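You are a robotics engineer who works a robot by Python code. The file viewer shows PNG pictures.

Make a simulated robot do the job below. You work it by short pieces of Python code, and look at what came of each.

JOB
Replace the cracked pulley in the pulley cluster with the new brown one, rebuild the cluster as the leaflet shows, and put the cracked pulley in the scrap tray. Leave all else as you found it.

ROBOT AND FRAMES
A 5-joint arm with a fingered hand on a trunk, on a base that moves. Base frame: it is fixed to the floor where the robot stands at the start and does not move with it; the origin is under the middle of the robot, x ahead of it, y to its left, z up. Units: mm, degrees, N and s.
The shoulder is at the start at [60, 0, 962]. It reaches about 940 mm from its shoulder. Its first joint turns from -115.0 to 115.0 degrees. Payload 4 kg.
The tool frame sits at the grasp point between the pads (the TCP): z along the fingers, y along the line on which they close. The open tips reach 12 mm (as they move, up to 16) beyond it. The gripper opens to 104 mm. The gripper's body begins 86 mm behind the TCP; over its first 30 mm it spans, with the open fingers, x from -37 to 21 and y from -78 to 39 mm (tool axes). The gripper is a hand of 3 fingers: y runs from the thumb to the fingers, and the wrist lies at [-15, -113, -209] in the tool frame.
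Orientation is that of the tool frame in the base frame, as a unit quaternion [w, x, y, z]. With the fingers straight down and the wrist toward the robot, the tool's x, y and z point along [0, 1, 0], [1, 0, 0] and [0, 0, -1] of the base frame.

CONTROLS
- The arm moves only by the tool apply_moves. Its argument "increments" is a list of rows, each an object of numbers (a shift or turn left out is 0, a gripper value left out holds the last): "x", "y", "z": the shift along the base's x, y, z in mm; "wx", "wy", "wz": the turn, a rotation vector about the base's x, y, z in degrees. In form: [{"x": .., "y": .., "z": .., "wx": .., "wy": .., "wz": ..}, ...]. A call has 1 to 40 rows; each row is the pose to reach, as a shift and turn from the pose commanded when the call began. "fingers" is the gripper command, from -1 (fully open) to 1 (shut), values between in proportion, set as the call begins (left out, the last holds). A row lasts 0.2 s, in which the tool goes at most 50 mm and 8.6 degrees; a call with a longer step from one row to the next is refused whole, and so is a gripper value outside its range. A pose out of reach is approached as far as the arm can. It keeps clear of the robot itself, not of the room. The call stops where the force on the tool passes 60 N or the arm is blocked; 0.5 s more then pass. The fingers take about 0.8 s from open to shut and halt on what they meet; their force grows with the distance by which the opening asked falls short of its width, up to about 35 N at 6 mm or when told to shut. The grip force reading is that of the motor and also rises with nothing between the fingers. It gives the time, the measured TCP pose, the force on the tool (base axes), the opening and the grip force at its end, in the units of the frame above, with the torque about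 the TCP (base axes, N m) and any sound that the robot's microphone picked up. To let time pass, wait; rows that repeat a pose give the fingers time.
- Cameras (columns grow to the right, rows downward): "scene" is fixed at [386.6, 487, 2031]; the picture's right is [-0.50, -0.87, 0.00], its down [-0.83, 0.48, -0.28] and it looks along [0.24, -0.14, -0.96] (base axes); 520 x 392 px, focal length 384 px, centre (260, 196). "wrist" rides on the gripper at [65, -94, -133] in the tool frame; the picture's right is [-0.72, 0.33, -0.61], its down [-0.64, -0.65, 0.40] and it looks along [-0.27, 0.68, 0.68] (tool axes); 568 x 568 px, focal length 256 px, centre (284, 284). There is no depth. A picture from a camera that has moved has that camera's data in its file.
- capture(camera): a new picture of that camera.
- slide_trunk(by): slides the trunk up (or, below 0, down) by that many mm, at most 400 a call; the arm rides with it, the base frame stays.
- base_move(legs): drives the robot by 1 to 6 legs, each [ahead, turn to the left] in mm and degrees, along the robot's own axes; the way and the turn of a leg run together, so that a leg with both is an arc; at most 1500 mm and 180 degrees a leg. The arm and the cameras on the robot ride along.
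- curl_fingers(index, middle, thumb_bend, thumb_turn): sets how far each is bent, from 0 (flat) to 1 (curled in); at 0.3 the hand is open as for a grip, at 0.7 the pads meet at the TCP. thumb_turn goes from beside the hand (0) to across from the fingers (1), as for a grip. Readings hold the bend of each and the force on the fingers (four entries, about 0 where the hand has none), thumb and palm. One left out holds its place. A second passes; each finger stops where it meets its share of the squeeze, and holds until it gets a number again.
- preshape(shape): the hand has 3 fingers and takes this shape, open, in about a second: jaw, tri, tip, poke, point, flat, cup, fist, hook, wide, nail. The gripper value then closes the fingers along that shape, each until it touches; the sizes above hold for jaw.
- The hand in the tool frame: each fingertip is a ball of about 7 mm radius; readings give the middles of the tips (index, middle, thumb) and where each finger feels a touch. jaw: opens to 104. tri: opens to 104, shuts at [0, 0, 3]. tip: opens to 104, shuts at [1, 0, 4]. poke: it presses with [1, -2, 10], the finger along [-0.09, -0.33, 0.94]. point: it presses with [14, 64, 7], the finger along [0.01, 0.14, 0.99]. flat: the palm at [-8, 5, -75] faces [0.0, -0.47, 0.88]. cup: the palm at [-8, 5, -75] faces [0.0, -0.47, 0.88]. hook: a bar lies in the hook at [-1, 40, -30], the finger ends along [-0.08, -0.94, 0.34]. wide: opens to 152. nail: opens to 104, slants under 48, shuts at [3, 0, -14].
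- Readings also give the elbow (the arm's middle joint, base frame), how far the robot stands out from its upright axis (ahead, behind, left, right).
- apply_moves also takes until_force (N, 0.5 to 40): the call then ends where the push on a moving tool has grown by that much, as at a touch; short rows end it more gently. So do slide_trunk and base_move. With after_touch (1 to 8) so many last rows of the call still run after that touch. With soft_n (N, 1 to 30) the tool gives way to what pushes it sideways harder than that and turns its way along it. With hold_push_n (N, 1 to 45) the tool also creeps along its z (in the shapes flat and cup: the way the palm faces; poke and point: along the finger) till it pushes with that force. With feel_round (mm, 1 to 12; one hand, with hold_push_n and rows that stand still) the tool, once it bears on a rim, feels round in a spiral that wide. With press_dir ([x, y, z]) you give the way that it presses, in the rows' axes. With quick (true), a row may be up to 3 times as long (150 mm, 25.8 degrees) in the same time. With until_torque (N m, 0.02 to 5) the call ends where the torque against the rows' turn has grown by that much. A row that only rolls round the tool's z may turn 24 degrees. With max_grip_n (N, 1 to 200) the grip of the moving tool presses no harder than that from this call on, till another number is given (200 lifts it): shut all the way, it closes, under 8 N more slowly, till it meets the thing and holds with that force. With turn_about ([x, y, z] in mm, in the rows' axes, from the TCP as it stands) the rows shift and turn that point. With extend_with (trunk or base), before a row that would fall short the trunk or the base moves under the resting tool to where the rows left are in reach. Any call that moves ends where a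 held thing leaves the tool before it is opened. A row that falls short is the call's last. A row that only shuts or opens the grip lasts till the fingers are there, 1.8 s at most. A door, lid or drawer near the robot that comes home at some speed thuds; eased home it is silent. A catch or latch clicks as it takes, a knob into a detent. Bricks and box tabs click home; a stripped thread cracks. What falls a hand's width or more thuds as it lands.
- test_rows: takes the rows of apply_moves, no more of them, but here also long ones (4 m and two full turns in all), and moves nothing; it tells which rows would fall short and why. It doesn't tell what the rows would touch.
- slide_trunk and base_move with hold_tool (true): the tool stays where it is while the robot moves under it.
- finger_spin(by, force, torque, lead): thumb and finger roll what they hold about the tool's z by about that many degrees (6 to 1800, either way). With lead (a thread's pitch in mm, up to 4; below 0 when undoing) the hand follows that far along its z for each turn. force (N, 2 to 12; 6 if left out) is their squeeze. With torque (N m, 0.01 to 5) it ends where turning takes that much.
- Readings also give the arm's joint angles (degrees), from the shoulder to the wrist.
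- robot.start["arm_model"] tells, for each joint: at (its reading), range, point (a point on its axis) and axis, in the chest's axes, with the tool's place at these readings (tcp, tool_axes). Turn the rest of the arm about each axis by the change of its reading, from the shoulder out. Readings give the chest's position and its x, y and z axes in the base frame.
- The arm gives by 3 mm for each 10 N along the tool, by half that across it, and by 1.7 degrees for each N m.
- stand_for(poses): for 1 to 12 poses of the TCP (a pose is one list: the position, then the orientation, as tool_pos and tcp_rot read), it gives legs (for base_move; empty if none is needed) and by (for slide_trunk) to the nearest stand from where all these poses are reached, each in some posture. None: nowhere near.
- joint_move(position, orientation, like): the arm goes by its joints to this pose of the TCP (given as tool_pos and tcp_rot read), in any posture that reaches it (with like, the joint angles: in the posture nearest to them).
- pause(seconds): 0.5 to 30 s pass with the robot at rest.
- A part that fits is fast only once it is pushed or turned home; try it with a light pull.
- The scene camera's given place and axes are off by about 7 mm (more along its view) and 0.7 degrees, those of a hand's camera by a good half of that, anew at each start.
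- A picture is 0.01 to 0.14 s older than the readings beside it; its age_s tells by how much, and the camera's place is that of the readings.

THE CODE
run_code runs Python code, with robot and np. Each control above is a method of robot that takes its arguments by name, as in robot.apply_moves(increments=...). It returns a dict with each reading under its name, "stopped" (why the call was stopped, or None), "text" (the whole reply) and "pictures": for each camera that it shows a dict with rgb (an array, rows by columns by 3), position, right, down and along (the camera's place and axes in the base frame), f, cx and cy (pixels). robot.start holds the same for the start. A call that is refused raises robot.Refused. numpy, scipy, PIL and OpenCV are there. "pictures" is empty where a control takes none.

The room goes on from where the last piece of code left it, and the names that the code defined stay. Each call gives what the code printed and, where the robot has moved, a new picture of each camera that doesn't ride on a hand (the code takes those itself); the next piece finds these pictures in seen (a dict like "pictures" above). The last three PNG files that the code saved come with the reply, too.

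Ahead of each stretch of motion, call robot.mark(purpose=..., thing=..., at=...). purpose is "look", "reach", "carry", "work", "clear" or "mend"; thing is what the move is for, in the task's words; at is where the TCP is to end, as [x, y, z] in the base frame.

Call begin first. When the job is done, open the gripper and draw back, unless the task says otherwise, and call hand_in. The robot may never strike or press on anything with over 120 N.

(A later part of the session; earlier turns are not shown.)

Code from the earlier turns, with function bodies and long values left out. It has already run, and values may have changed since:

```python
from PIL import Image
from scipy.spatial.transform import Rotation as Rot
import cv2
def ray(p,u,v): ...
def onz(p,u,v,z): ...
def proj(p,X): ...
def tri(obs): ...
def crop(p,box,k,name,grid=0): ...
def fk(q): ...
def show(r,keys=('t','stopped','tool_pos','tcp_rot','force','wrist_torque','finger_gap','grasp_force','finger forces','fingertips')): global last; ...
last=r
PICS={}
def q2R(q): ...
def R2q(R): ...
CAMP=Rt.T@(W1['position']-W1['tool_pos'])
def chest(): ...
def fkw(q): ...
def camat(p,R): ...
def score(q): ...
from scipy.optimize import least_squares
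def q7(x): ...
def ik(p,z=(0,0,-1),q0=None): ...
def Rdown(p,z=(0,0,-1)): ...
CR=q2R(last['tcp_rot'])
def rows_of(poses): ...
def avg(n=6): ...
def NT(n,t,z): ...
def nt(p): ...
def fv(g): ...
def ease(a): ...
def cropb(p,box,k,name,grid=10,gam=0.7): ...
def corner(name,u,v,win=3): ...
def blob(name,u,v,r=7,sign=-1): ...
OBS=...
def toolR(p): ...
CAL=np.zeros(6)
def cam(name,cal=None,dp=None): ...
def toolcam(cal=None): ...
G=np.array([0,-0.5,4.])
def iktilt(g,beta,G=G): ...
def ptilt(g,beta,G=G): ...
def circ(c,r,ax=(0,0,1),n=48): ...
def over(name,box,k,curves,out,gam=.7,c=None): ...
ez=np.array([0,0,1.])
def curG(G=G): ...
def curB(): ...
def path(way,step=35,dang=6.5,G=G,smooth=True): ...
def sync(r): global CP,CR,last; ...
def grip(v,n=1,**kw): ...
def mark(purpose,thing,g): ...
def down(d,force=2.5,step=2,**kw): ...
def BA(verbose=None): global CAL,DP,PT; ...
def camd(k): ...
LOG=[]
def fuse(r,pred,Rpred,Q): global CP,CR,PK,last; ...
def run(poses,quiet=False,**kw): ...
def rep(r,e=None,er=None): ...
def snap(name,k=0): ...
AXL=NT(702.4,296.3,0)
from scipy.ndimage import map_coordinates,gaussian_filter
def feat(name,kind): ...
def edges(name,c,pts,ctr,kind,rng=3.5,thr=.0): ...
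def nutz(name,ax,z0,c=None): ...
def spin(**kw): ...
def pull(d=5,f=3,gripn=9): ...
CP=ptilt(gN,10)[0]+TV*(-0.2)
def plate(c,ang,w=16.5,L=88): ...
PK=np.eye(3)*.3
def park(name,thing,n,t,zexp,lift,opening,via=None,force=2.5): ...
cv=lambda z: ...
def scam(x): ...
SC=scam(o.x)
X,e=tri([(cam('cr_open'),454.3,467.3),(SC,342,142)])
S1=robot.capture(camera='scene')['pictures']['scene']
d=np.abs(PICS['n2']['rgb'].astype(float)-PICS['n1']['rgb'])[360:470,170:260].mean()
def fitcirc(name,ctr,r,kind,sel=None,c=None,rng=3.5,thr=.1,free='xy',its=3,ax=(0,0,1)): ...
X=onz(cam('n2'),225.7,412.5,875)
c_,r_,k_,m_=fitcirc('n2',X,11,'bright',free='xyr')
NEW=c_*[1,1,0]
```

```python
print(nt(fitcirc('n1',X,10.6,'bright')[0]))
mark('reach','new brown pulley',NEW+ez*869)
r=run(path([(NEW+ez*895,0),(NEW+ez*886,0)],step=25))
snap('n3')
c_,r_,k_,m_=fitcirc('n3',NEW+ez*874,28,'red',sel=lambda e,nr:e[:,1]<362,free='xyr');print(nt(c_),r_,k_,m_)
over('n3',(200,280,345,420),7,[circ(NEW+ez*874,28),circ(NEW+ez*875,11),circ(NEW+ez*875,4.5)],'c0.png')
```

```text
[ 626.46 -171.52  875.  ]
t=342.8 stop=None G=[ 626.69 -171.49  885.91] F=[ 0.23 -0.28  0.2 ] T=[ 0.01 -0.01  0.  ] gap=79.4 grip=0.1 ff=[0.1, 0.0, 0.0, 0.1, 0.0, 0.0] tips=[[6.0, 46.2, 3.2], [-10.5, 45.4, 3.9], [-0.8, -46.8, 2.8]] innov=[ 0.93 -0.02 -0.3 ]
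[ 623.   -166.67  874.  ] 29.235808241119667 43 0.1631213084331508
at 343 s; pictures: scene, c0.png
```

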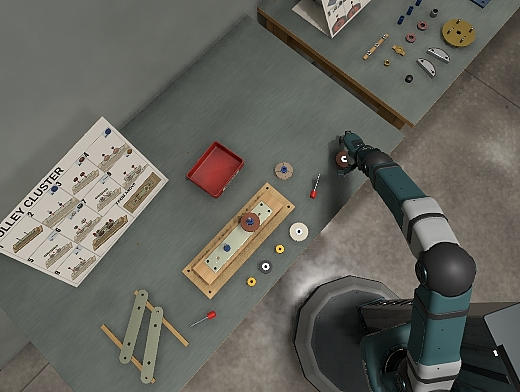

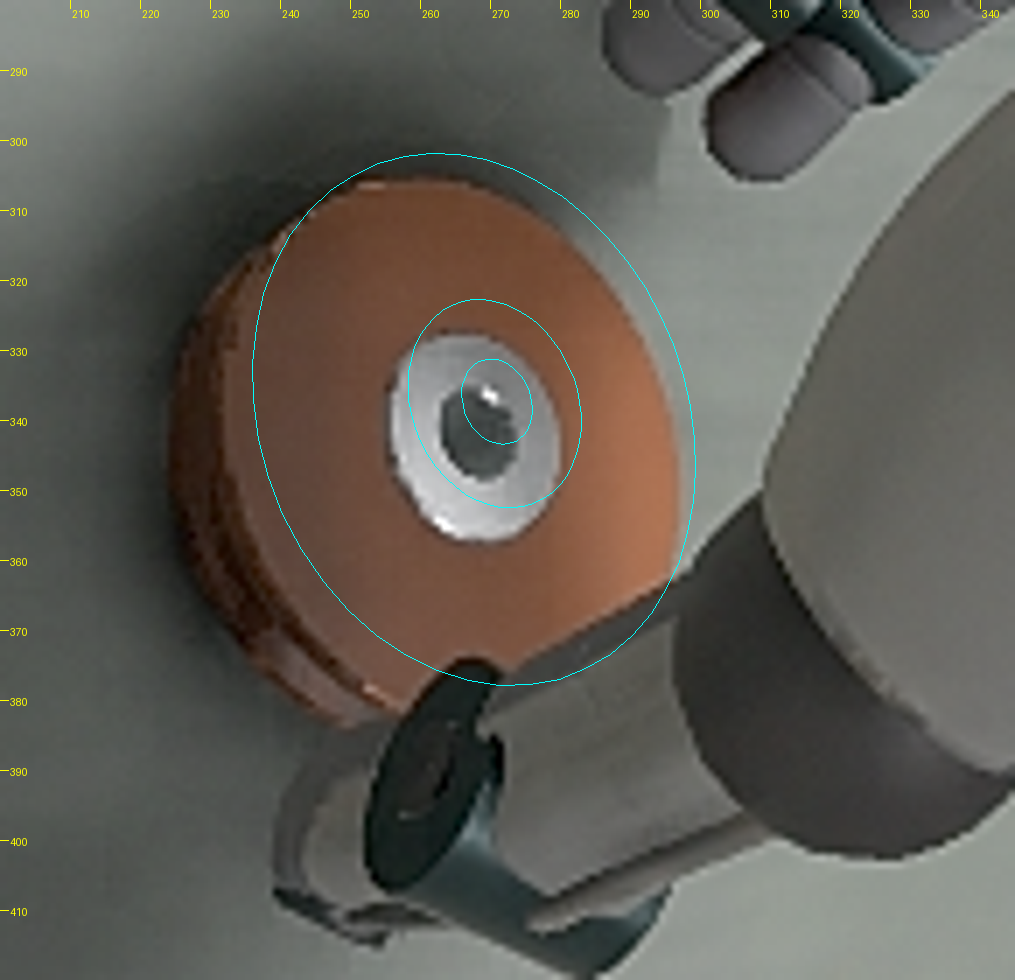

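```python
snap('n4')
X=onz(cam('n4'),267.7,342.4,875);c_=fitcirc('n4',X,10.8,'bright')[0];print(nt(X),nt(c_),nt(fitcirc('n3',X,10.8,'bright')[0]))
NEW=c_*[1,1,0]
r=run(path([(NEW+ez*880,0),(NEW+ez*869,0)],step=10),until_force=4)
snap('n5')
print(nt(fitcirc('n5',NEW+ez*875,10.8,'bright')[0]))
over('n5',(220,280,345,400),7,[circ(NEW+ez*874,28),circ(NEW+ez*875,11),circ(NEW+ez*875,4.5)],'c0.png')
```

```text
[ 623.01 -167.62  875.  ] [ 623.23 -168.01  875.  ] [ 623.24 -168.01  875.  ]
t=344.1 stop=None G=[ 622.78 -168.19  868.98] F=[-0.13 -0.07 -0.4 ] T=[0.   0.   0.03] gap=79.4 grip=0.1 ff=[0.0, 0.0, 0.1, 0.1, 0.0, 0.0] tips=[[6.0, 46.2, 3.2], [-10.5, 45.4, 3.9], [-0.8, -46.8, 2.8]] innov=[-2.15 -0.88 -0.1 ]
[ 624.2  -168.86  875.  ]
at 344 s; pictures: scene, c0.png
```

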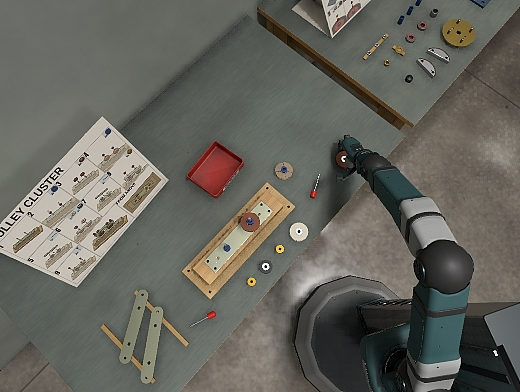

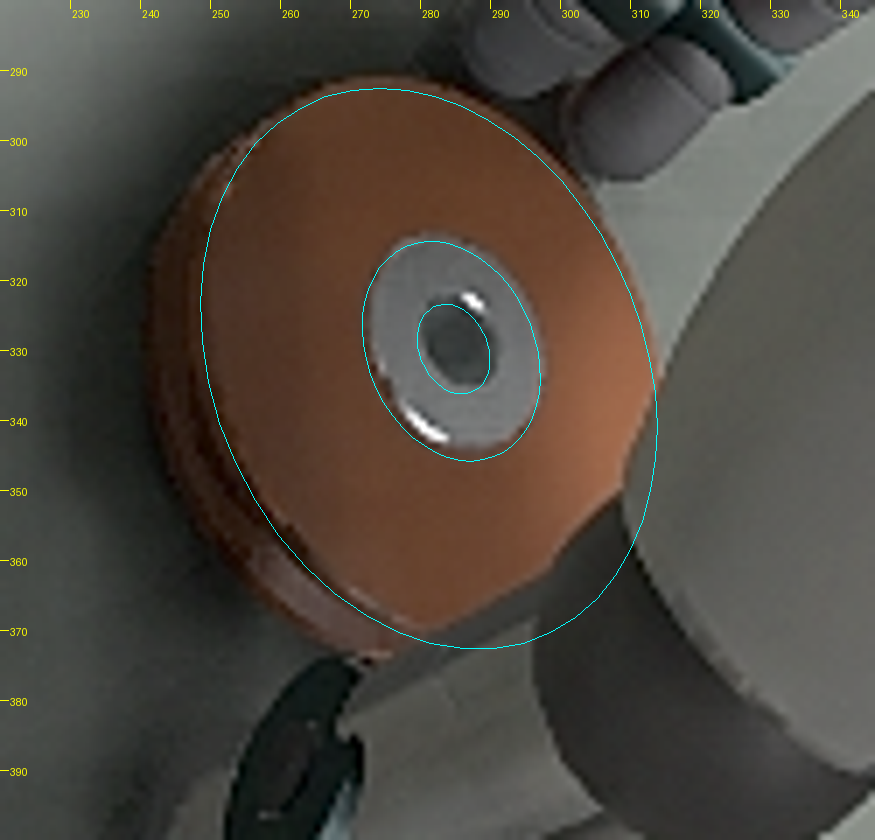

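```python
r=grip(1,max_grip_n=12,n=6)
snap('n6')
mark('carry','new brown pulley',AXL+ez*932.5)
g=curG()
r=run(path([(g+ez*60,0),(NT(650,0,1000),0),(NT(690,180,1030),0),(AXL+ez*1030,0),(AXL+ez*1000,0)],step=42))
snap('n7',2)
over('n7',(220,280,345,400),7,[circ(AXL+ez*1005.5,28),circ(AXL+ez*1006.5,11),circ(AXL+ez*1006.5,4.5)],'c0.png')
```

```text
t=346.4 stop=None G=[ 622.48 -168.33  869.02] F=[ 0.7  -0.12  0.4 ] T=[ 0.01 -0.03 -0.03] gap=48.2 grip=12.5 ff=[7.1, 4.2, 0.0, 0.1, 11.3, 0.0] tips=[[6.6, 31.6, 4.1], [-11.0, 29.2, 4.0], [0.1, -35.1, 2.6]] innov=[-1.6  -0.72  0.22]
     {'mean force': [0.07, -0.1, -0.06], 'touch': [[5.9, 25.9, 3.9], [-9.4, 23.6, 4.8], [0.3, -29.6, 3.6]]}
t=350.5 stop=None G=[703.32 296.24 999.28] F=[ 1.24 -0.39 -0.9 ] T=[-0.01 -0.01  0.  ] gap=47.7 grip=11.6 ff=[6.8, 3.9, 0.1, 0.0, 11.0, 0.1] tips=[[6.6, 31.6, 4.1], [-11.0, 29.2, 4.0], [0.5, -35.0, 3.0]] innov=[ 2.02 -0.1  -1.5 ]
     {'touch': [[5.7, 25.3, 4.5], [-8.3, 23.7, 4.3], [0.4, -30.2, 2.6]]}
at 350 s; pictures: scene, n7.png, c0.png
```

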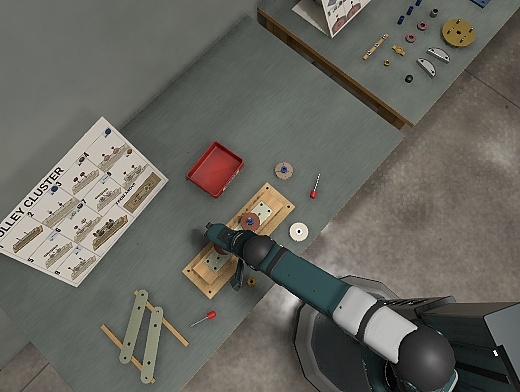

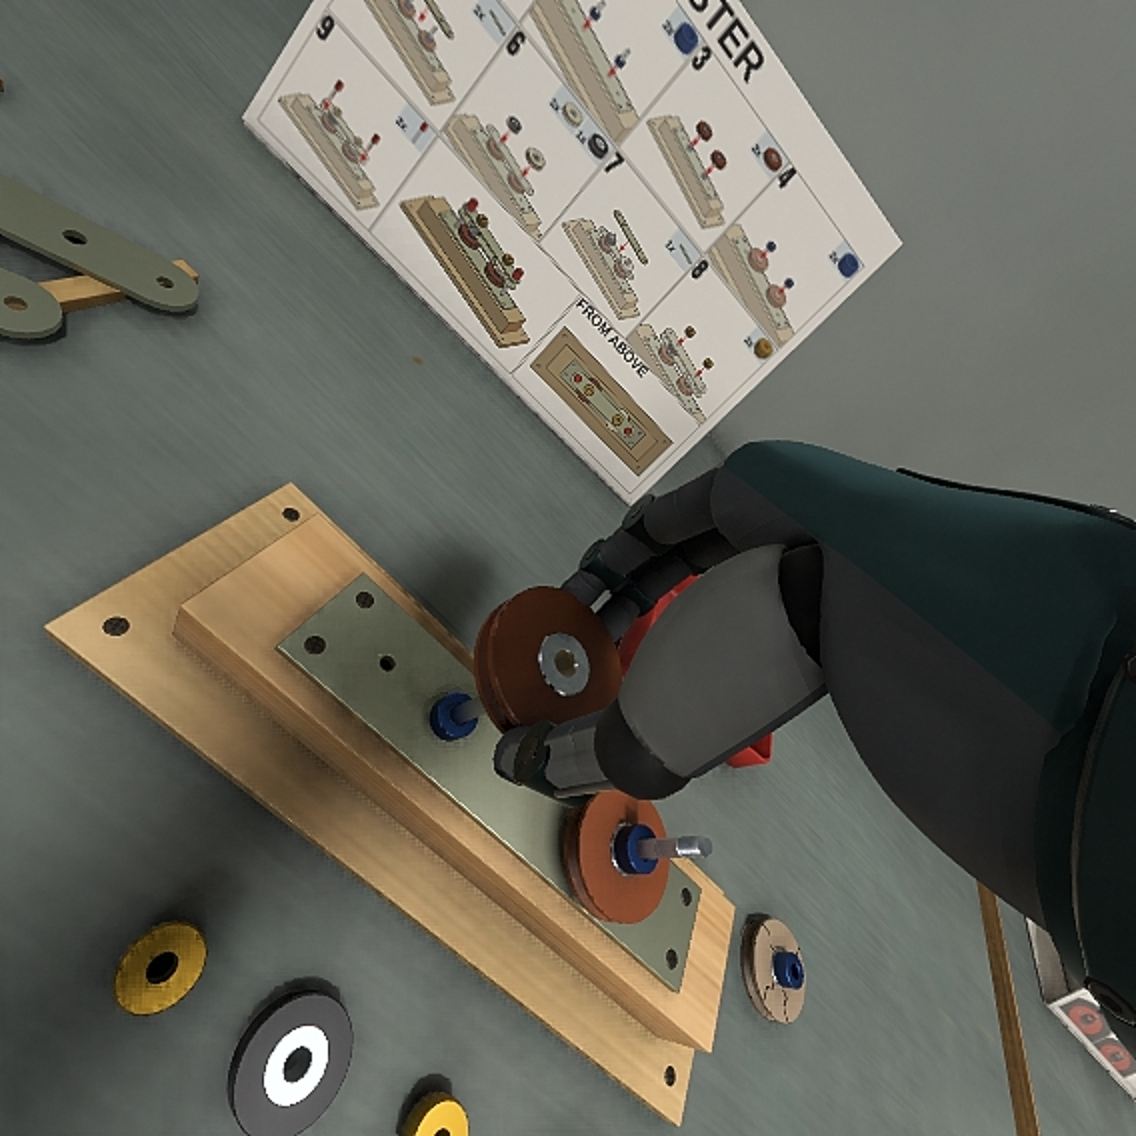

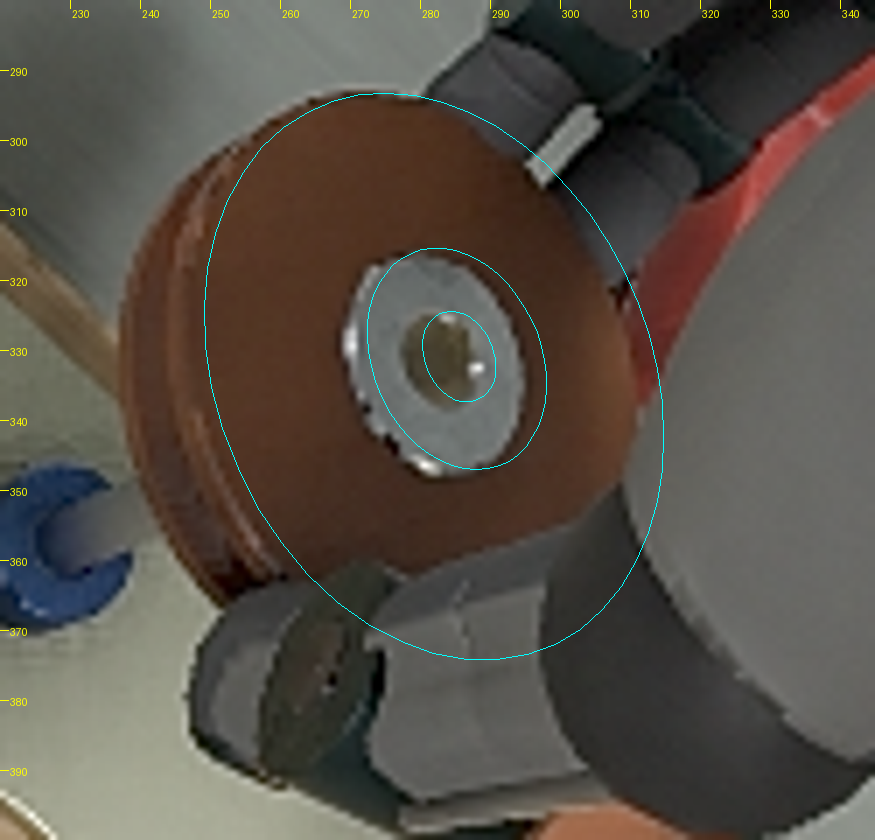

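```python
cn=lambda t:702.4+(t-296.3)*0.0095
LM={'ps_nl':(PT['ps_nl'],4.2),'ps_fl':(PT['ps_fl'],4.2),'holeB':(PT['holeB'],3.3),'bs_nl':(PT['bs_nl'],4.2),'bs_fl':(PT['bs_fl'],4.2),
    'ps_nr':(NT(685.7,131,915.2),4.2),'ps_fr':(NT(715.8,130.7,915.2),4.2),'bs_nr':(NT(655.2,71.5,873.3),4.2),'bs_fr':(NT(745.2,71,873.3),4.2)}
def findlm(name,key,c=None,rng=3.0):
    c=cam(name) if c is None else c;X,r=LM[key]
    if (X-c['position'])@c['along']<30: return None
    u=proj(c,X)
    if not(10<u[0]<558 and 10<u[1]<558): return None
    if PICS[name].get('_g') is None: PICS[name]['_g']=cv2.GaussianBlur(np.log(PICS[name]['rgb'].astype(float).sum(2)+24),(0,0),.5)
    F=PICS[name]['_g']
    A=np.array([proj(c,P) for P in circ(X,r,n=32)])[:-1];c0=u;D=A-c0;L=np.linalg.norm(D,axis=1)[:,None];N=D/L
    if L.min()<1.8: return None
    def sc(o,k=1.):
        Pi=c0+o+D*k-N*.9;Po=c0+o+D*k+N*.9
        return map_coordinates(F,[Po[:,1]-.5,Po[:,0]-.5],order=1)-map_coordinates(F,[Pi[:,1]-.5,Pi[:,0]-.5],order=1)
    g=np.arange(-rng,rng+.01,.5);best=max(((np.minimum(sc(np.array([a,b])),.5).mean(),a,b) for a in g for b in g))
    from scipy.optimize import minimize
    o=minimize(lambda x:-sc(x[:2],x[2]).mean(),[best[1],best[2],1.],method='Nelder-Mead',options=dict(xatol=.02,fatol=1e-4,initial_simplex=np.array([best[1],best[2],1.])+np.r_[[[0,0,0]],np.diag([.4,.4,.08])]))
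    v=sc(o.x[:2],o.x[2])
    if np.percentile(v,8)<.13 or not .75<o.x[2]<1.25: return None
    return tuple(c0+o.x[:2])
use=['w3','w4','w5','w8','w9','w13','w14','w15','w19','w20','w36','w38','w45','w46','w48','b0','b1','wh0','wh1','m0','m1','m4','m7','c0','c1','c3','n7','cr_open']
cnt={}
for k in use:
    for key in LM:
        u=findlm(k,key)
        if u is not None: OBS.setdefault(key,{})[k]=u;cnt[k]=cnt.get(k,0)+1
print(cnt,{k:len(OBS.get(k,[])) for k in LM})
cropb(PICS['n7'],(290,390,370,460),10,'c0.png')
cropb(PICS['m4'],(220,245,280,305),12,'c1.png')
cropb(PICS['m0'],(190,270,250,330),12,'c2.png')
```

```text
{'w3': 6, 'w4': 3, 'w5': 3, 'w8': 5, 'w9': 2, 'w13': 1, 'w14': 1, 'w15': 3, 'w19': 3, 'w20': 3, 'w36': 6, 'w38': 7, 'w45': 4, 'w46': 4, 'w48': 4, 'b0': 6, 'b1': 7, 'wh0': 2, 'wh1': 1, 'm0': 4, 'm1': 6, 'm4': 5, 'm7': 6, 'c0': 9, 'c1': 9, 'c3': 8, 'n7': 8, 'cr_open': 2} {'ps_nl': 23, 'ps_fl': 23, 'holeB': 12, 'bs_nl': 13, 'bs_fl': 12, 'ps_nr': 19, 'ps_fr': 5, 'bs_nr': 24, 'bs_fr': 4}
at 350 s; pictures: c0.png, c1.png, c2.png
```

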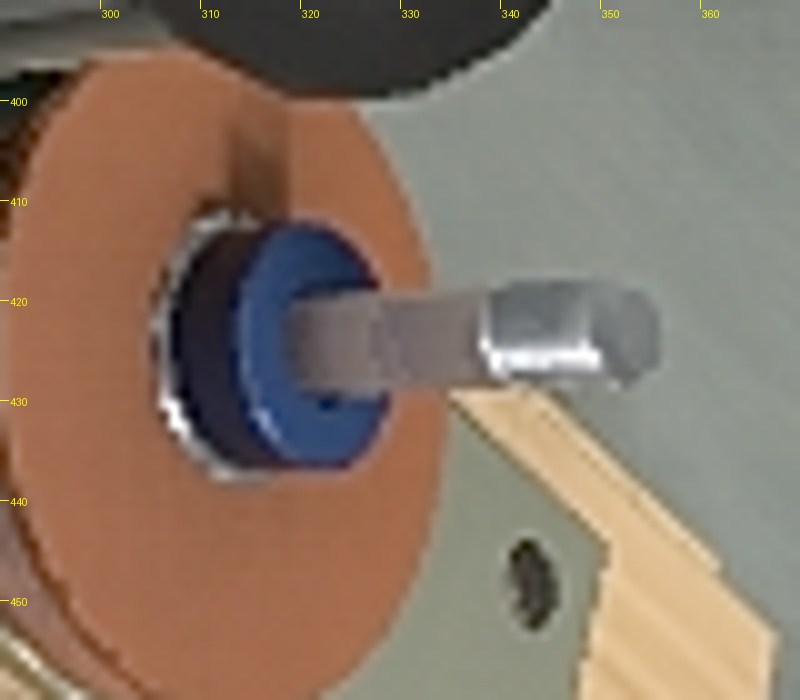

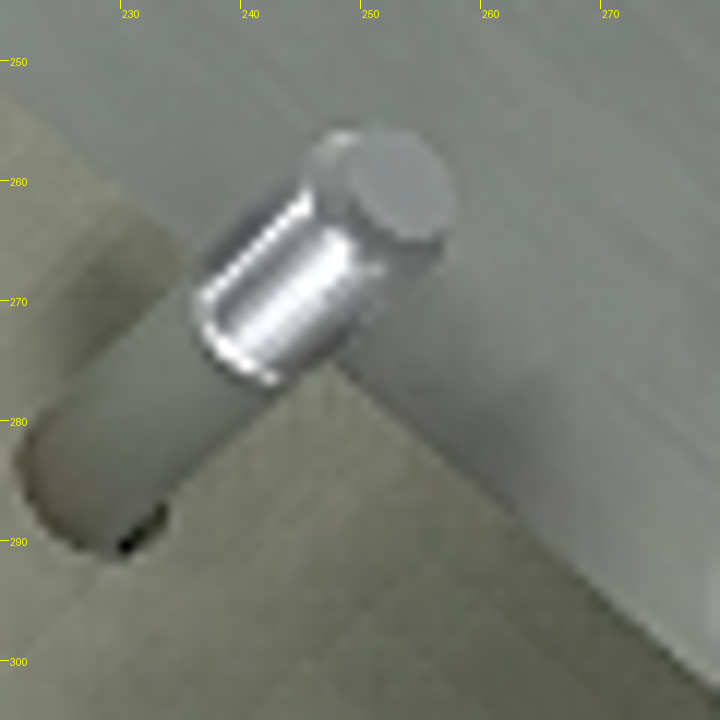

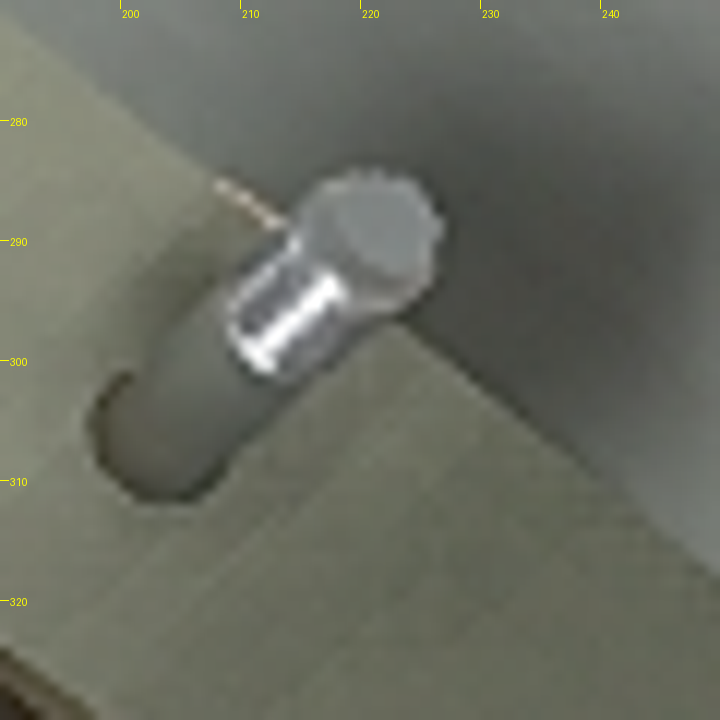

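```python
OBS['topL']={'m4':(253.5,260.3),'m0':(222.2,288.5),'b0':(268.6,338.6)}
OBS['topR']={'n7':(353.2,423.5),'wh0':(268.0,338.2)}
OBS['nutR']['w15']=(240.3,405.9)
OBS['holeTR']={'w15':(279.1,391.1),'w45':(321.5,405.7)}
BA(verbose=list(LM)+['topL','topR','nutL','nutR','holeT','holeM','holeTR'])
print({k:nt(v[:3]).round(1).tolist()+v[3:].round(2).tolist() for k,v in DP.items()})
for k in LM: LM[k]=(PT[k],LM[k][1])
```

```text
cal [ 2.75 -5.77 -2.35  0.09 -0.2   0.2 ] sd [0.44 0.82 0.95 0.08 0.08 0.1 ] cost 105.45793191359786
ps_nl [687.46 361.59 915.72] [[-0.2, -0.1], [0.2, 0.0], [0.2, -0.1], [-0.0, 0.1], [-0.1, -0.0], [0.1, 0.1], [-0.1, -0.1], [0.0, 0.0], [-0.1, 0.1], [-0.1, -0.0], [-0.0, 0.0], [0.0, 0.0], [-0.2, 0.1], [0.0, 0.1], [0.0, 0.1], [0.0, 0.0], [0.0, -0.0], [0.0, -0.0], [-0.0, -0.1], [0.1, -0.2], [0.1, -0.1], [0.1, -0.1], [-0.0, 0.1]]
ps_fl [717.62 361.28 915.66] [[-0.0, -0.1], [0.1, 0.1], [0.0, -0.2], [0.1, 0.1], [-0.1, 0.2], [0.2, 0.1], [0.0, 0.1], [1.4, 7.2], [-0.0, -0.0], [-0.2, -0.1], [-0.0, -0.0], [-0.0, 0.0], [0.0, -0.2], [-0.0, 0.1], [0.1, -0.0], [-0.0, -0.1], [-0.0, -0.1], [0.1, 0.0], [-0.0, -0.0], [0.1, 0.2], [0.1, -0.1], [0.0, -0.0], [0.1, -0.1]]
holeB [701.95 334.38 915.67] [[0.2, 0.1], [0.1, -0.1], [-0.1, 0.0], [0.6, -0.5], [-0.1, 0.1], [-0.0, -0.0], [-0.1, 0.1], [0.1, -0.2], [-0.1, 0.0], [-0.0, 0.1], [-0.0, -0.0], [-0.1, 0.0]]
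bs_nl [657.84 422.05 873.93] [[-0.2, -0.1], [0.0, 0.2], [0.1, -0.1], [0.1, -0.2], [-0.0, -0.0], [0.1, -0.1], [-0.0, 0.2], [0.1, 0.2], [0.0, -0.0], [0.1, -0.1], [-0.0, -0.1], [-0.1, 0.0], [0.1, 0.0]]
bs_fl [748.02 421.22 873.97] [[0.1, 0.0], [-0.0, 0.7], [-0.2, -0.0], [0.2, -0.2], [-0.1, -0.0], [-0.2, 0.2], [-0.1, 0.1], [-0.1, -0.1], [0.1, 0.1], [0.1, -0.0], [0.0, 0.0], [0.0, 0.1]]
ps_nr [685.02 131.41 915.72] [[0.1, 0.1], [-0.1, -0.1], [-0.2, -0.1], [0.0, -0.1], [-0.0, 0.1], [-0.0, -0.1], [0.0, -0.1], [-0.0, 0.0], [0.1, 0.0], [-0.1, -0.1], [0.1, -0.1], [0.1, -0.0], [0.2, 0.0], [0.2, 0.1], [0.0, 0.0], [-0.3, 0.1], [0.0, 0.1], [-0.1, 0.1], [-0.1, -0.0]]
ps_fr [715.1  131.41 916.04] [[-0.0, -0.0], [-0.2, 0.0], [0.1, 0.0], [0.0, 0.1], [0.0, -0.2]]
bs_nr [654.32  71.49 873.41] [[0.0, -0.0], [0.2, 0.1], [0.1, -0.1], [-0.0, 0.2], [0.0, 0.0], [0.1, 0.1], [0.0, 0.2], [-0.0, 0.1], [0.2, -0.0], [0.0, -0.1], [0.0, 0.0], [-0.1, -0.1], [0.1, -0.0], [-0.1, 0.0], [0.1, -0.1], [0.0, -0.1], [0.3, -0.3], [0.0, -0.0], [0.0, 0.0], [-0.3, 0.0], [-0.1, 0.0], [-0.2, -0.0], [-0.1, -0.0], [-0.0, 0.1]]
bs_fr [747.51  70.55 873.08] [[-3.3, 4.8], [4.9, -0.1], [-0.2, 0.1], [0.0, -0.3]]
topL [701.65 296.35 985.66] [[-0.3, -0.0], [-0.0, 0.2], [0.9, -0.1]]
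topR [700.78 195.5  984.41] [[0.0, -0.0], [-0.0, 0.0]]
nutL [701.68 296.42 988.32] [[0.0, 0.1], [0.0, 0.1], [-0.1, -0.4], [0.2, 0.1], [0.0, -0.0], [-0.0, 0.0], [0.0, 0.1]]
nutR [700.35 196.08 988.66] [[0.0, 0.3], [-0.0, 0.1], [-0.2, -0.3]]
holeT [703.22 334.32 971.69] [[-0.1, -0.1], [-0.1, 0.1]]
holeM [702.68 334.46 953.82] [[-0.1, -0.3], [-0.3, 0.0]]
holeTR [700.35 157.86 970.98] [[-0.1, -0.1], [-0.0, 0.1]]
{'b0': [-0.2, -0.3, -0.5, -0.0, 0.07, 0.09], 'b1': [0.5, -0.5, 0.2, -0.04, -0.05, 0.04], 'c0': [0.3, 0.4, -1.9, 0.17, -0.0, -0.11], 'c1': [0.1, -0.0, 0.1, 0.12, 0.02, -0.18], 'c3': [-0.6, 0.5, -0.6, 0.14, 0.09, -0.06], 'cr_open': [0.2, 0.4, 3.1, 0.02, -0.02, 0.01], 'm0': [-0.1, -0.3, -0.1, -0.01, -0.01, 0.02], 'm1': [0.2, -0.0, 0.3, 0.01, 0.01, -0.01], 'm4': [-1.0, 0.4, -0.3, -0.06, 0.02, 0.01], 'm7': [1.0, 0.1, 0.9, 0.03, -0.08, -0.01], 'n7': [0.6, -0.0, -0.8, 0.03, -0.02, 0.03], 'w1': [0.0, -0.2, 0.0, -0.01, 0.02, -0.01], 'w13': [-1.5, 0.5, -0.2, 0.02, -0.01, -0.02], 'w14': [0.1, -0.5, 0.2, -0.05, -0.03, -0.0], 'w15': [-0.2, -0.2, -0.6, -0.16, 0.06, 0.19], 'w19': [-0.1, -0.1, -0.7, -0.01, 0.02, -0.0], 'w2': [0.2, 0.0, 0.0, -0.06, -0.08, 0.05], 'w20': [-0.3, 0.7, 0.9, 0.02, 0.01, 0.03], 'w3': [-0.1, -0.2, 0.7, -0.02, 0.03, -0.07], 'w36': [-0.2, 0.1, 0.1, 0.01, 0.01, -0.12], 'w38': [-0.0, 0.2, -0.2, -0.01, 0.03, 0.05], 'w4': [-0.4, 0.3, -0.7, 0.03, 0.03, -0.0], 'w45': [-0.1, 0.2, 0.4, -0.01, -0.01, 0.04], 'w46': [0.0, 0.2, -0.3, 0.02, 0.0, 0.05], 'w48': [0.4, -0.4, 1.0, -0.04, -0.07, -0.03], 'w5': [-0.0, -0.2, 0.2, 0.01, -0.0, -0.02], 'w7': [0.1, -0.5, 0.1, -0.0, -0.02, -0.03], 'w8': [-0.2, -0.2, 0.3, 0.01, -0.0, -0.0], 'w9': [0.0, 0.5, 0.0, -0.03, 0.04, 0.02], 'wh0': [-0.3, -0.3, -0.4, -0.03, 0.03, -0.02], 'wh1': [0.8, -0.1, 0.1, 0.0, -0.06, 0.04]}
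at 350 s; pictures: none, as the robot has not moved
```

```python
del LM['bs_fr']
AXL=NT(701.8,296.4,0);AXR=NT(700.75,196.3,0);MID=(AXL+AXR)/2;HL=NT(702.25,334.4,0);HR=NT(700.35,158.3,0);ANG=-0.61
def locate(name,verbose=True):
    c=cam(name);ob={k:findlm(name,k,c) for k in LM};ob={k:v for k,v in ob.items() if v is not None}
    def f(d):
        cc=cam(name,None,d);return np.r_[d[:3]/1.3,d[3:]/.1,np.ravel([(proj(cc,LM[k][0])-v)/.15 for k,v in ob.items()])]
    o=least_squares(f,np.zeros(6),loss='cauchy',f_scale=2);DP[name]=o.x
    cc=cam(name,None,o.x);p=PICS[name]
    R=Rot.from_rotvec(np.radians(o.x[3:])).as_matrix()@toolR(p);P=cc['position']-R@(CAMP+CAL[:3])
    if verbose: print(name,'n',len(ob),'dp',nt(o.x[:3]),o.x[3:],'maxres',np.abs(o.fun[6:]).max(initial=0).round(1)*.15,'G',nt(P+R@G))
    return cc,P,R
def hubfit(name,z,c,X0,r=10.8,kind='bright'):
    X0=np.array(X0,float);X0[2]=z
    for it in range(2): X0=fitcirc(name,X0,r,kind,c=c,free='xy',rng=4)[0]
    return fitcirc(name,X0,r,kind,c=c,free='xyr',rng=2)
for k in('c2','c3','n7','b2','b3','wh2','wh3'):
    cc,P,R=locate(k);g=P+R@G
    if k[0]=='c':
        c_,r_,n_,m_=fitcirc(k,g+ez*5.9,28,'red',c=cc,sel=lambda e,nr:(e[:,1]<325)&(e[:,0]>255),free='xy',thr=.03);print('   flange',nt(c_),r_,n_,m_)
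    else:
        c_,r_,n_,m_=hubfit(k,g[2]+6.3,cc,g);print('   hub',nt(c_),r_,n_,m_,'in hand',R.T@(c_-P))
```

```text
c2 n 8 dp [-0.11 -0.05  0.05] [ 0.15 -0.   -0.13] maxres 0.09 G [701.83 295.97 932.6 ]
   flange [702.04 297.12 938.5 ] 28 20 0.5884288600569555
c3 n 8 dp [-0.73  0.47 -0.66] [ 0.17  0.06 -0.07] maxres 0.105 G [ 701.14  296.67 1005.42]
   flange [ 701.32  297.71 1011.32] 28 24 0.27667909555493164
n7 n 8 dp [ 0.65  0.07 -0.99] [ 0.01 -0.02  0.03] maxres 0.15 G [704.05 296.37 998.34]
   hub [ 701.85  297.65 1004.64] 10.850942629466052 73 0.17750341171895737 in hand [ 1.5  -2.57 -2.3 ]
b2 n 7 dp [ 0.39 -0.34  0.37] [-0.   -0.01  0.  ] maxres 0.15 G [703.3  295.53 961.91]
   hub [700.28 296.77 968.21] 11.02747068700276 71 0.1899631040137409 in hand [ 1.52 -3.38 -2.3 ]
b3 n 6 dp [-1.38  0.41  0.63] [0.1  0.03 0.02] maxres 0.135 G [ 701.14  296.52 1006.11]
   hub [ 698.35  298.03 1012.41] 10.990288975062606 73 0.13345139980638265 in hand [ 1.78 -3.12 -2.3 ]
wh2 n 1 dp [ 0.9  -0.29  0.4 ] [-0.01 -0.02  0.02] maxres 0.015 G [703.03 195.29 961.12]
   hub [699.7  196.83 967.42] 10.80556210146137 52 0.40643321778169816 in hand [ 1.29 -3.93 -2.3 ]
wh3 n 3 dp [ 0.3  -1.02 -1.28] [-0.    0.01 -0.21] maxres 0.03 G [ 701.73  194.06 1003.02]
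   hub [ 699.45  195.24 1009.32] 10.88142741313956 37 0.30406221922653054 in hand [ 1.   -2.87 -2.3 ]
at 350 s; pictures: none, as the robot has not moved
```

```python
def adopt(name):
    global CP,CR,PK
    cc,P,R=locate(name);CP=P.copy();PK=np.eye(3)*.08;CR=Rot.from_rotvec(.5*Rot.from_matrix(R@CR.T).as_rotvec()).as_matrix()@CR
    return cc,P,R
def lower(shift,ds,force=3,beta=None,**kw):
    g=curG()+shift;b=curB() if beta is None else beta
    return run([ptilt(g-ez*d,b) for d in ds],until_force=force,**kw)
adopt('n7')
r=lower(NT(0.2,-1.4,0),[1,3,5,7,9,12,16,20],force=3,beta=0)
snap('n8');cc,P,R=locate('n8');g=P+R@G
cropb(PICS['n8'],(220,280,345,400),7,'c0.png')
```

```text
n7 n 8 dp [ 0.65  0.07 -0.99] [ 0.01 -0.02  0.03] maxres 0.15 G [704.05 296.37 998.34]
t=352.4 stop=None G=[704.21 295.   978.55] F=[-0.39  0.44 -0.1 ] T=[0.02 0.04 0.  ] gap=47.6 grip=12.6 ff=[6.6, 5.3, 0.0, 0.1, 11.6, 0.0] tips=[[6.6, 31.6, 4.1], [-11.0, 29.2, 4.0], [0.5, -35.0, 3.0]] innov=[-0.35  0.33  1.86]
     {'touch': [[6.3, 25.8, 4.3], [-8.7, 22.9, 3.1], [1.3, -29.8, 3.4]]}
n8 n 8 dp [-0.15 -0.17  1.71] [-0.06 -0.06  0.05] maxres 0.21 G [704.2  294.74 980.4 ]
at 352 s; pictures: scene, c0.png
```

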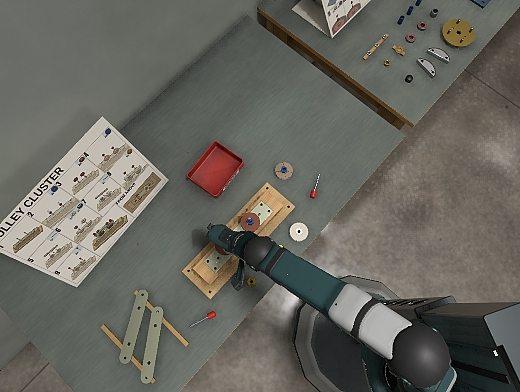

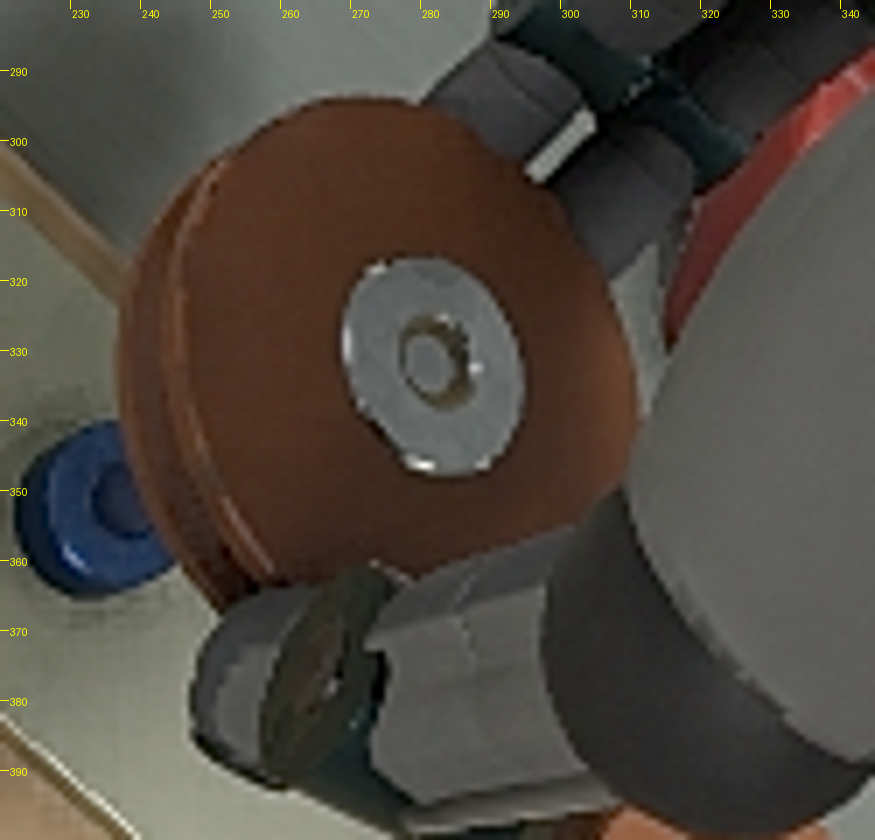

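```python
adopt('n8')
r=lower(NT(0,0,0),[5,10,15,20,25,30,35,40,43,45,47,49,51],force=3,beta=0)
snap('n9');cc,P,R=locate('n9')
if abs((P+R@G)[2]-932.6)<2.5:
    mark('clear','new brown pulley',curG())
    grip(fv(72));snap('n10');cc,P,R=locate('n10')
    over('n10',(220,280,345,400),7,[circ(AXL+ez*938.6,28),circ(AXL+ez*939.6,11)],'c0.png',c=cc)
    SP=onz(cam('cr_open'),293.5,325.7,885)*[1,1,0];print('spacer',nt(SP))
    mark('reach','blue spacer',SP+ez*881.5)
    r=run(path([(AXL+ez*1015,0),(NT(720,170,1020),0),(NT(740,40,985),0),(SP+ez*930,0),(SP+ez*910,0)],step=42))
    r=robot.preshape(shape='tip');e=fuse(r,CP.copy(),CR.copy(),np.eye(3)*.01);rep(r,e)
    snap('s0')
    over('s0',(200,280,345,420),7,[circ(SP+ez*885,10),circ(SP+ez*885,4.5),circ(SP+ez*874,28)],'c1.png')
```

```text
n8 n 8 dp [-0.15 -0.17  1.71] [-0.06 -0.06  0.05] maxres 0.21 G [704.2  294.74 980.4 ]
t=355.7 stop=stopped in row 13: the force on the tool changed by as much as was ask G=[704.14 294.59 933.  ] F=[-0.28 -0.54  0.7 ] T=[ 0.04 -0.02  0.01] gap=47.9 grip=11.9 ff=[6.7, 5.6, 0.0, 0.0, 12.1, 0.1] tips=[[6.0, 30.2, 4.6], [-10.6, 28.4, 4.1], [0.5, -35.0, 3.0]] innov=[-0.45 -1.28  3.6 ]
     {'touch': [[4.8, 25.4, 3.7], [-9.3, 24.3, 3.6], [0.5, -29.6, 3.3]]}
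n9 n 8 dp [-0.69  0.7  -0.2 ] [-0.07 -0.03  0.08] maxres 0.21 G [703.55 295.26 932.9 ]
t=356.6 stop=None G=[704.09 294.44 932.85] F=[ 0.26 -0.5   0.6 ] T=[ 0.03 -0.02  0.01] gap=73.2 grip=0.0 ff=[0.0, 0.0, 0.1, 0.0, 0.0, 0.0] tips=[[5.5, 42.0, 4.1], [-10.5, 42.4, 3.5], [0.2, -45.0, 3.5]] innov=[-0.4  -1.13 -0.3 ]
     {'mean force': [0.21, -0.06, 0.42]}
n10 n 8 dp [-0.64  0.86 -0.47] [-0.05 -0.04  0.03] maxres 0.27 G [703.54 295.21 932.49]
spacer [744.83  -9.31   0.  ]
t=359.9 stop=None G=[744.61  -9.6  910.31] F=[-0.03 -0.1  -0.2 ] T=[-0.01 -0.05 -0.03] gap=73.2 grip=0.1 ff=[0.0, 0.0, 0.0, 0.1, 0.0, 0.0] tips=[[5.5, 42.0, 4.1], [-10.5, 42.4, 3.5], [0.2, -45.0, 3.5]] innov=[-0.8  -0.96  0.7 ]
t=360.8 stop=None G=[744.4   -9.78 910.46] F=[-0.42  0.34  0.1 ] T=[-0.02  0.01 -0.01] gap=92.4 grip=0.0 ff=[0.0, 0.0, 0.0, 0.0, 0.0, 0.1] tips=[[-0.5, 57.8, 1.2], [-9.0, -4.0, -42.1], [-0.6, -59.5, 1.9]] innov=[-0.91 -0.78  0.49]
at 361 s; pictures: scene, c0.png, c1.png
```

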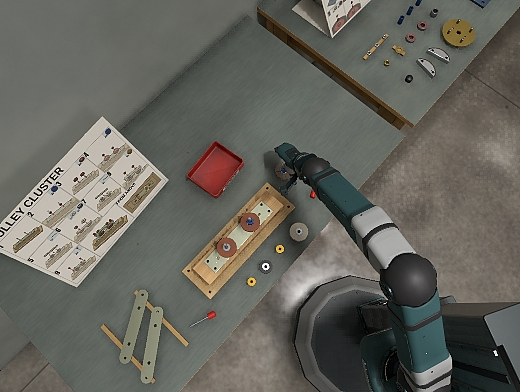

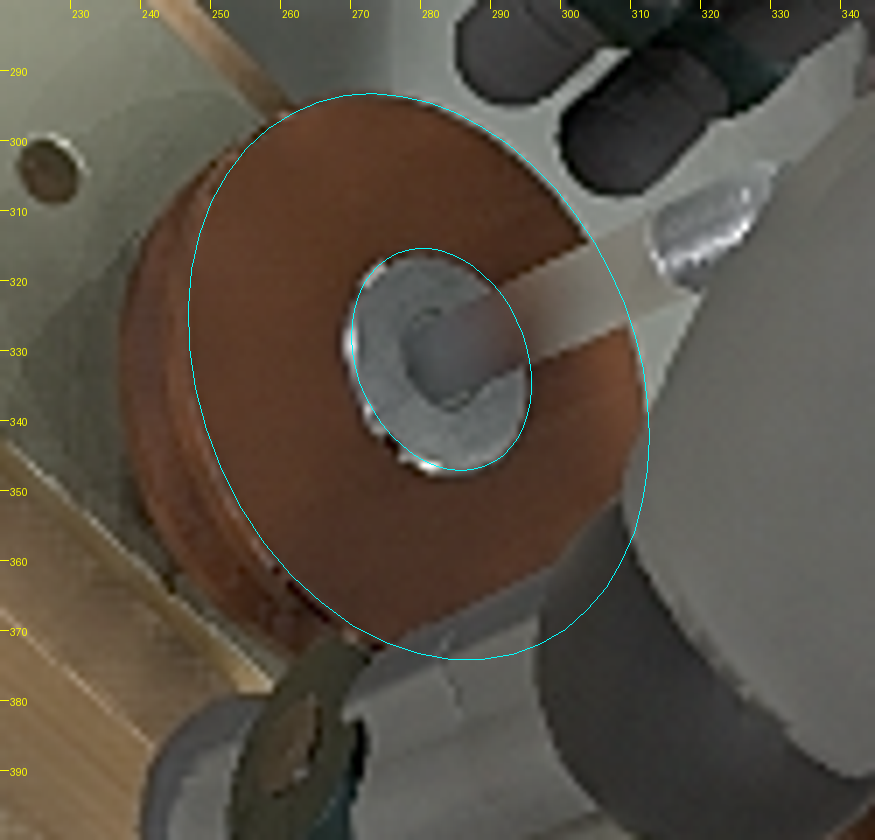

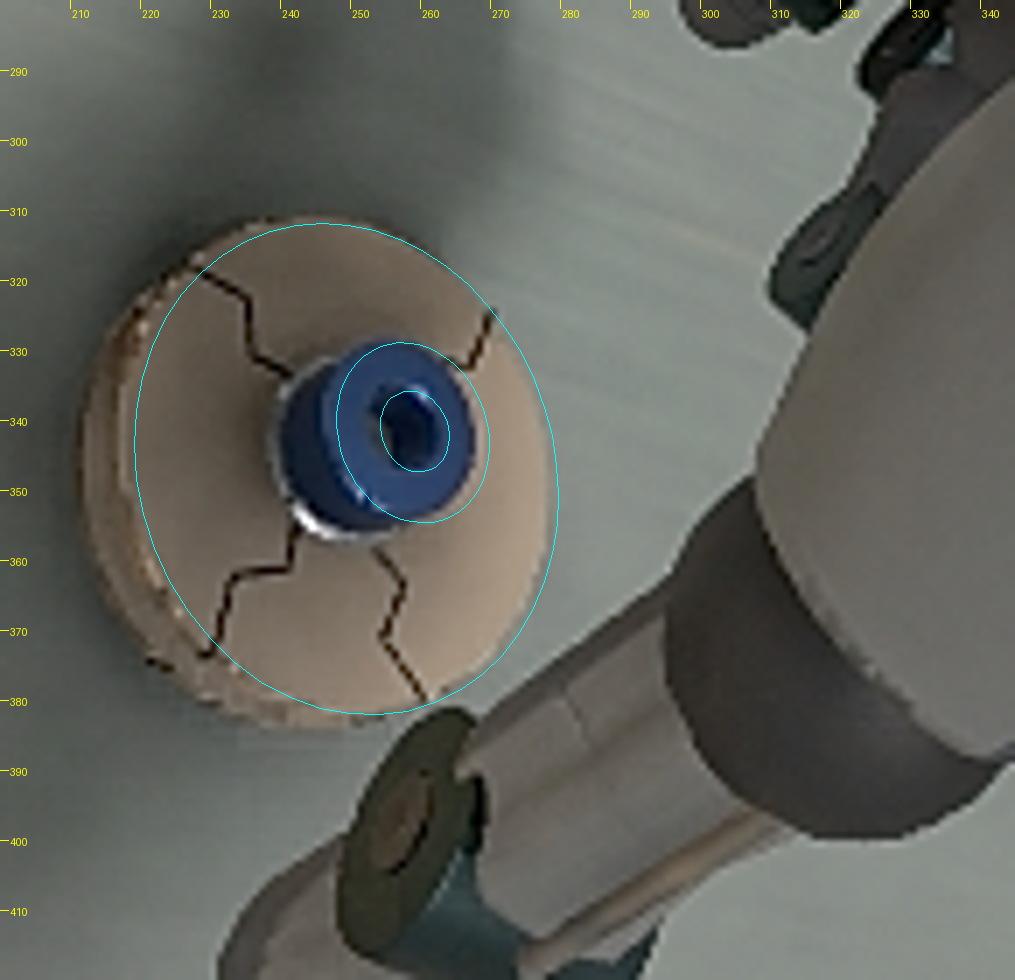

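```python
SP=onz(cam('s0'),257.2,341.3,885)*[1,1,0];print(nt(SP))
r=run(path([(SP+ez*897,0),(SP+ez*886,0)],step=7),fingers=fv(34))
snap('s1');X=onz(cam('s1'),*proj(cam('s1'),SP+ez*885),885)
c_=fitcirc('s1',X,10,'blue',sel=lambda e,nr:nr[:,0]>0.1,thr=.1);print(nt(c_[0]),c_[1:])
over('s1',(230,290,330,390),8,[circ(SP+ez*885,10),circ(SP+ez*885,4.5),circ(SP+ez*874,28)],'c0.png')
```

```text
[744.58  -7.4    0.  ]
t=364.5 stop=None G=[744.13  -6.84 885.98] F=[-0.25 -0.13  0.1 ] T=[ 0.02 -0.02 -0.03] gap=34.2 grip=0.0 ff=[0.0, 0.0, 0.1, 0.1, 0.0, 0.0] tips=[[1.1, 22.2, 3.7], [-8.7, -3.5, -48.1], [0.2, -22.3, 1.7]] innov=[-2.16  2.66 -0.1 ]
[745.5  -11.89 885.  ] (10, 35, 0.06963268032511838)
at 364 s; pictures: scene, c0.png
```

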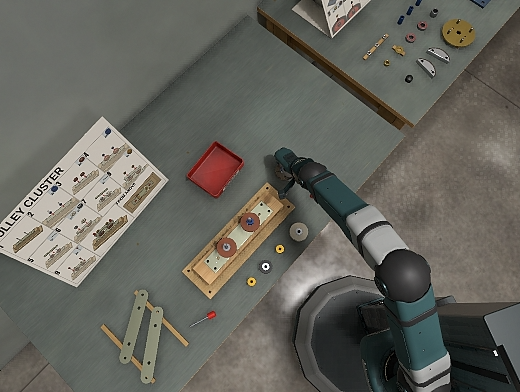

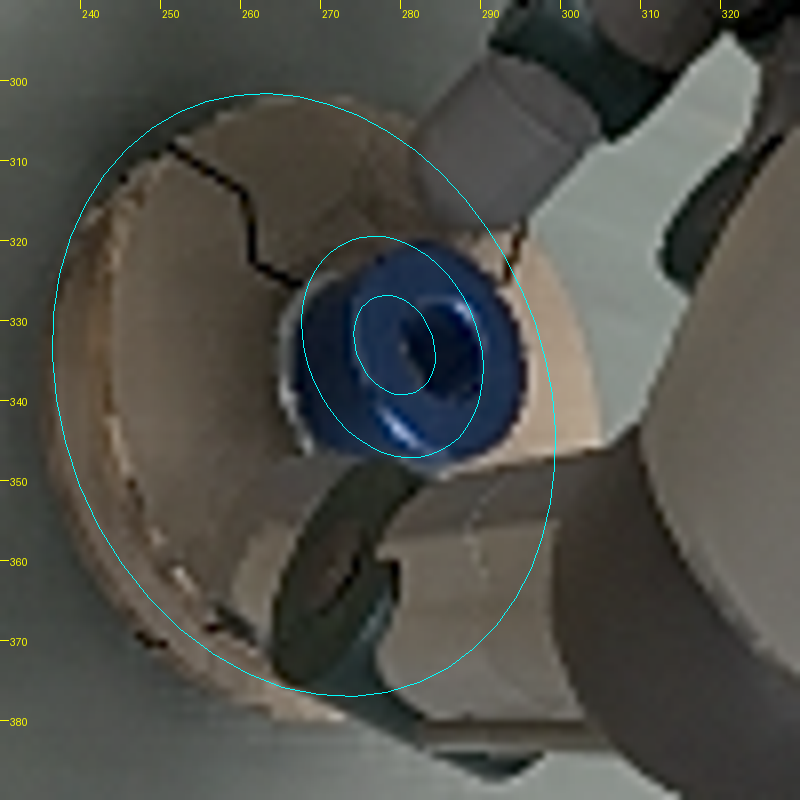

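```python
LM['bs_fr']=(NT(744.4,70.6,873.6),4.2)
def locate(name,verbose=True,rng=3.0):
    c=cam(name);ob={k:findlm(name,k,c,rng) for k in LM};ob={k:v for k,v in ob.items() if v is not None}
    def f(d):
        cc=cam(name,None,d);return np.r_[d[:3]/1.6,d[3:]/.1,np.ravel([(proj(cc,LM[k][0])-v)/.15 for k,v in ob.items()])]
    o=least_squares(f,np.zeros(6));o=least_squares(f,o.x,loss='cauchy',f_scale=2);DP[name]=o.x
    cc=cam(name,None,o.x);p=PICS[name]
    R=Rot.from_rotvec(np.radians(o.x[3:])).as_matrix()@toolR(p);P=cc['position']-R@(CAMP+CAL[:3])
    if verbose: print(name,list(ob),'dp',nt(o.x[:3]),o.x[3:],'maxres',round(np.abs(o.fun[6:]).max(initial=0)*.15,2),'G',nt(P+R@G))
    return cc,P,R
for k in('cr_open','s0','s1'):
    cc,P,R=locate(k,rng=7)
    X=onz(cc,*{'cr_open':(293.5,325.7),'s0':(257.2,341.3),'s1':(284.8,333.6)}[k],885)
    c_=fitcirc(k,X,10,'blue',c=cc,sel=lambda e,nr:nr[:,0]>0.1,thr=.1);print('   ',nt(c_[0]),c_[1:],nt(X))
for l in LOG[-4:]: print(l)
Image.fromarray(PICS['s1']['rgb']).resize((1136,1136)).save('c0.png')
```

```text
cr_open ['bs_nr', 'bs_fr'] dp [-0.38 -0.17 -0.84] [-0.    0.   -0.01] maxres 0.01 G [744.26 -10.34 867.71]
    [744.03  -9.01 885.  ] (10, 35, 0.10514401679620947) [743.96  -8.81 885.  ]
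s0 ['bs_nr', 'bs_fr'] dp [-0.89 -1.65  0.77] [-0.02  0.   -0.03] maxres 0.02 G [743.44 -11.51 911.25]
    [744.14  -9.19 885.  ] (10, 35, 0.08777792236501093) [743.95  -9.6  885.  ]
s1 ['bs_nr', 'bs_fr'] dp [-0.44  2.03 -1.03] [ 0.02 -0.   -0.11] maxres 0.06 G [743.51  -4.9  884.93]
    [744.34  -9.07 885.  ] (10, 35, 0.08213225765919994) [744.32  -9.49 885.  ]
(356.6, array([704.64, 294.64, 937.  ]), array([-0.4 , -1.13, -0.3 ]), array([-0.82,  0.79, -0.95]), array([-0.06,  0.04,  0.12]))
(359.9, array([745.3,  -9.5, 914. ]), array([-0.8 , -0.96,  0.7 ]), array([-1.69, -1.67,  1.41]), array([-0.09, -0.24, -0.03]))
(360.8, array([745.06,  -9.78, 914.31]), array([-0.91, -0.78,  0.49]), array([-1.49, -1.28,  1.7 ]), array([ 0.02, -0.23, -0.02]))
(364.5, array([745.05,  -7.58, 890.  ]), array([-2.16,  2.66, -0.1 ]), array([-1.56,  3.05, -0.85]), array([ 0.25,  0.23, -0.02]))
at 364 s; pictures: c0.png
```

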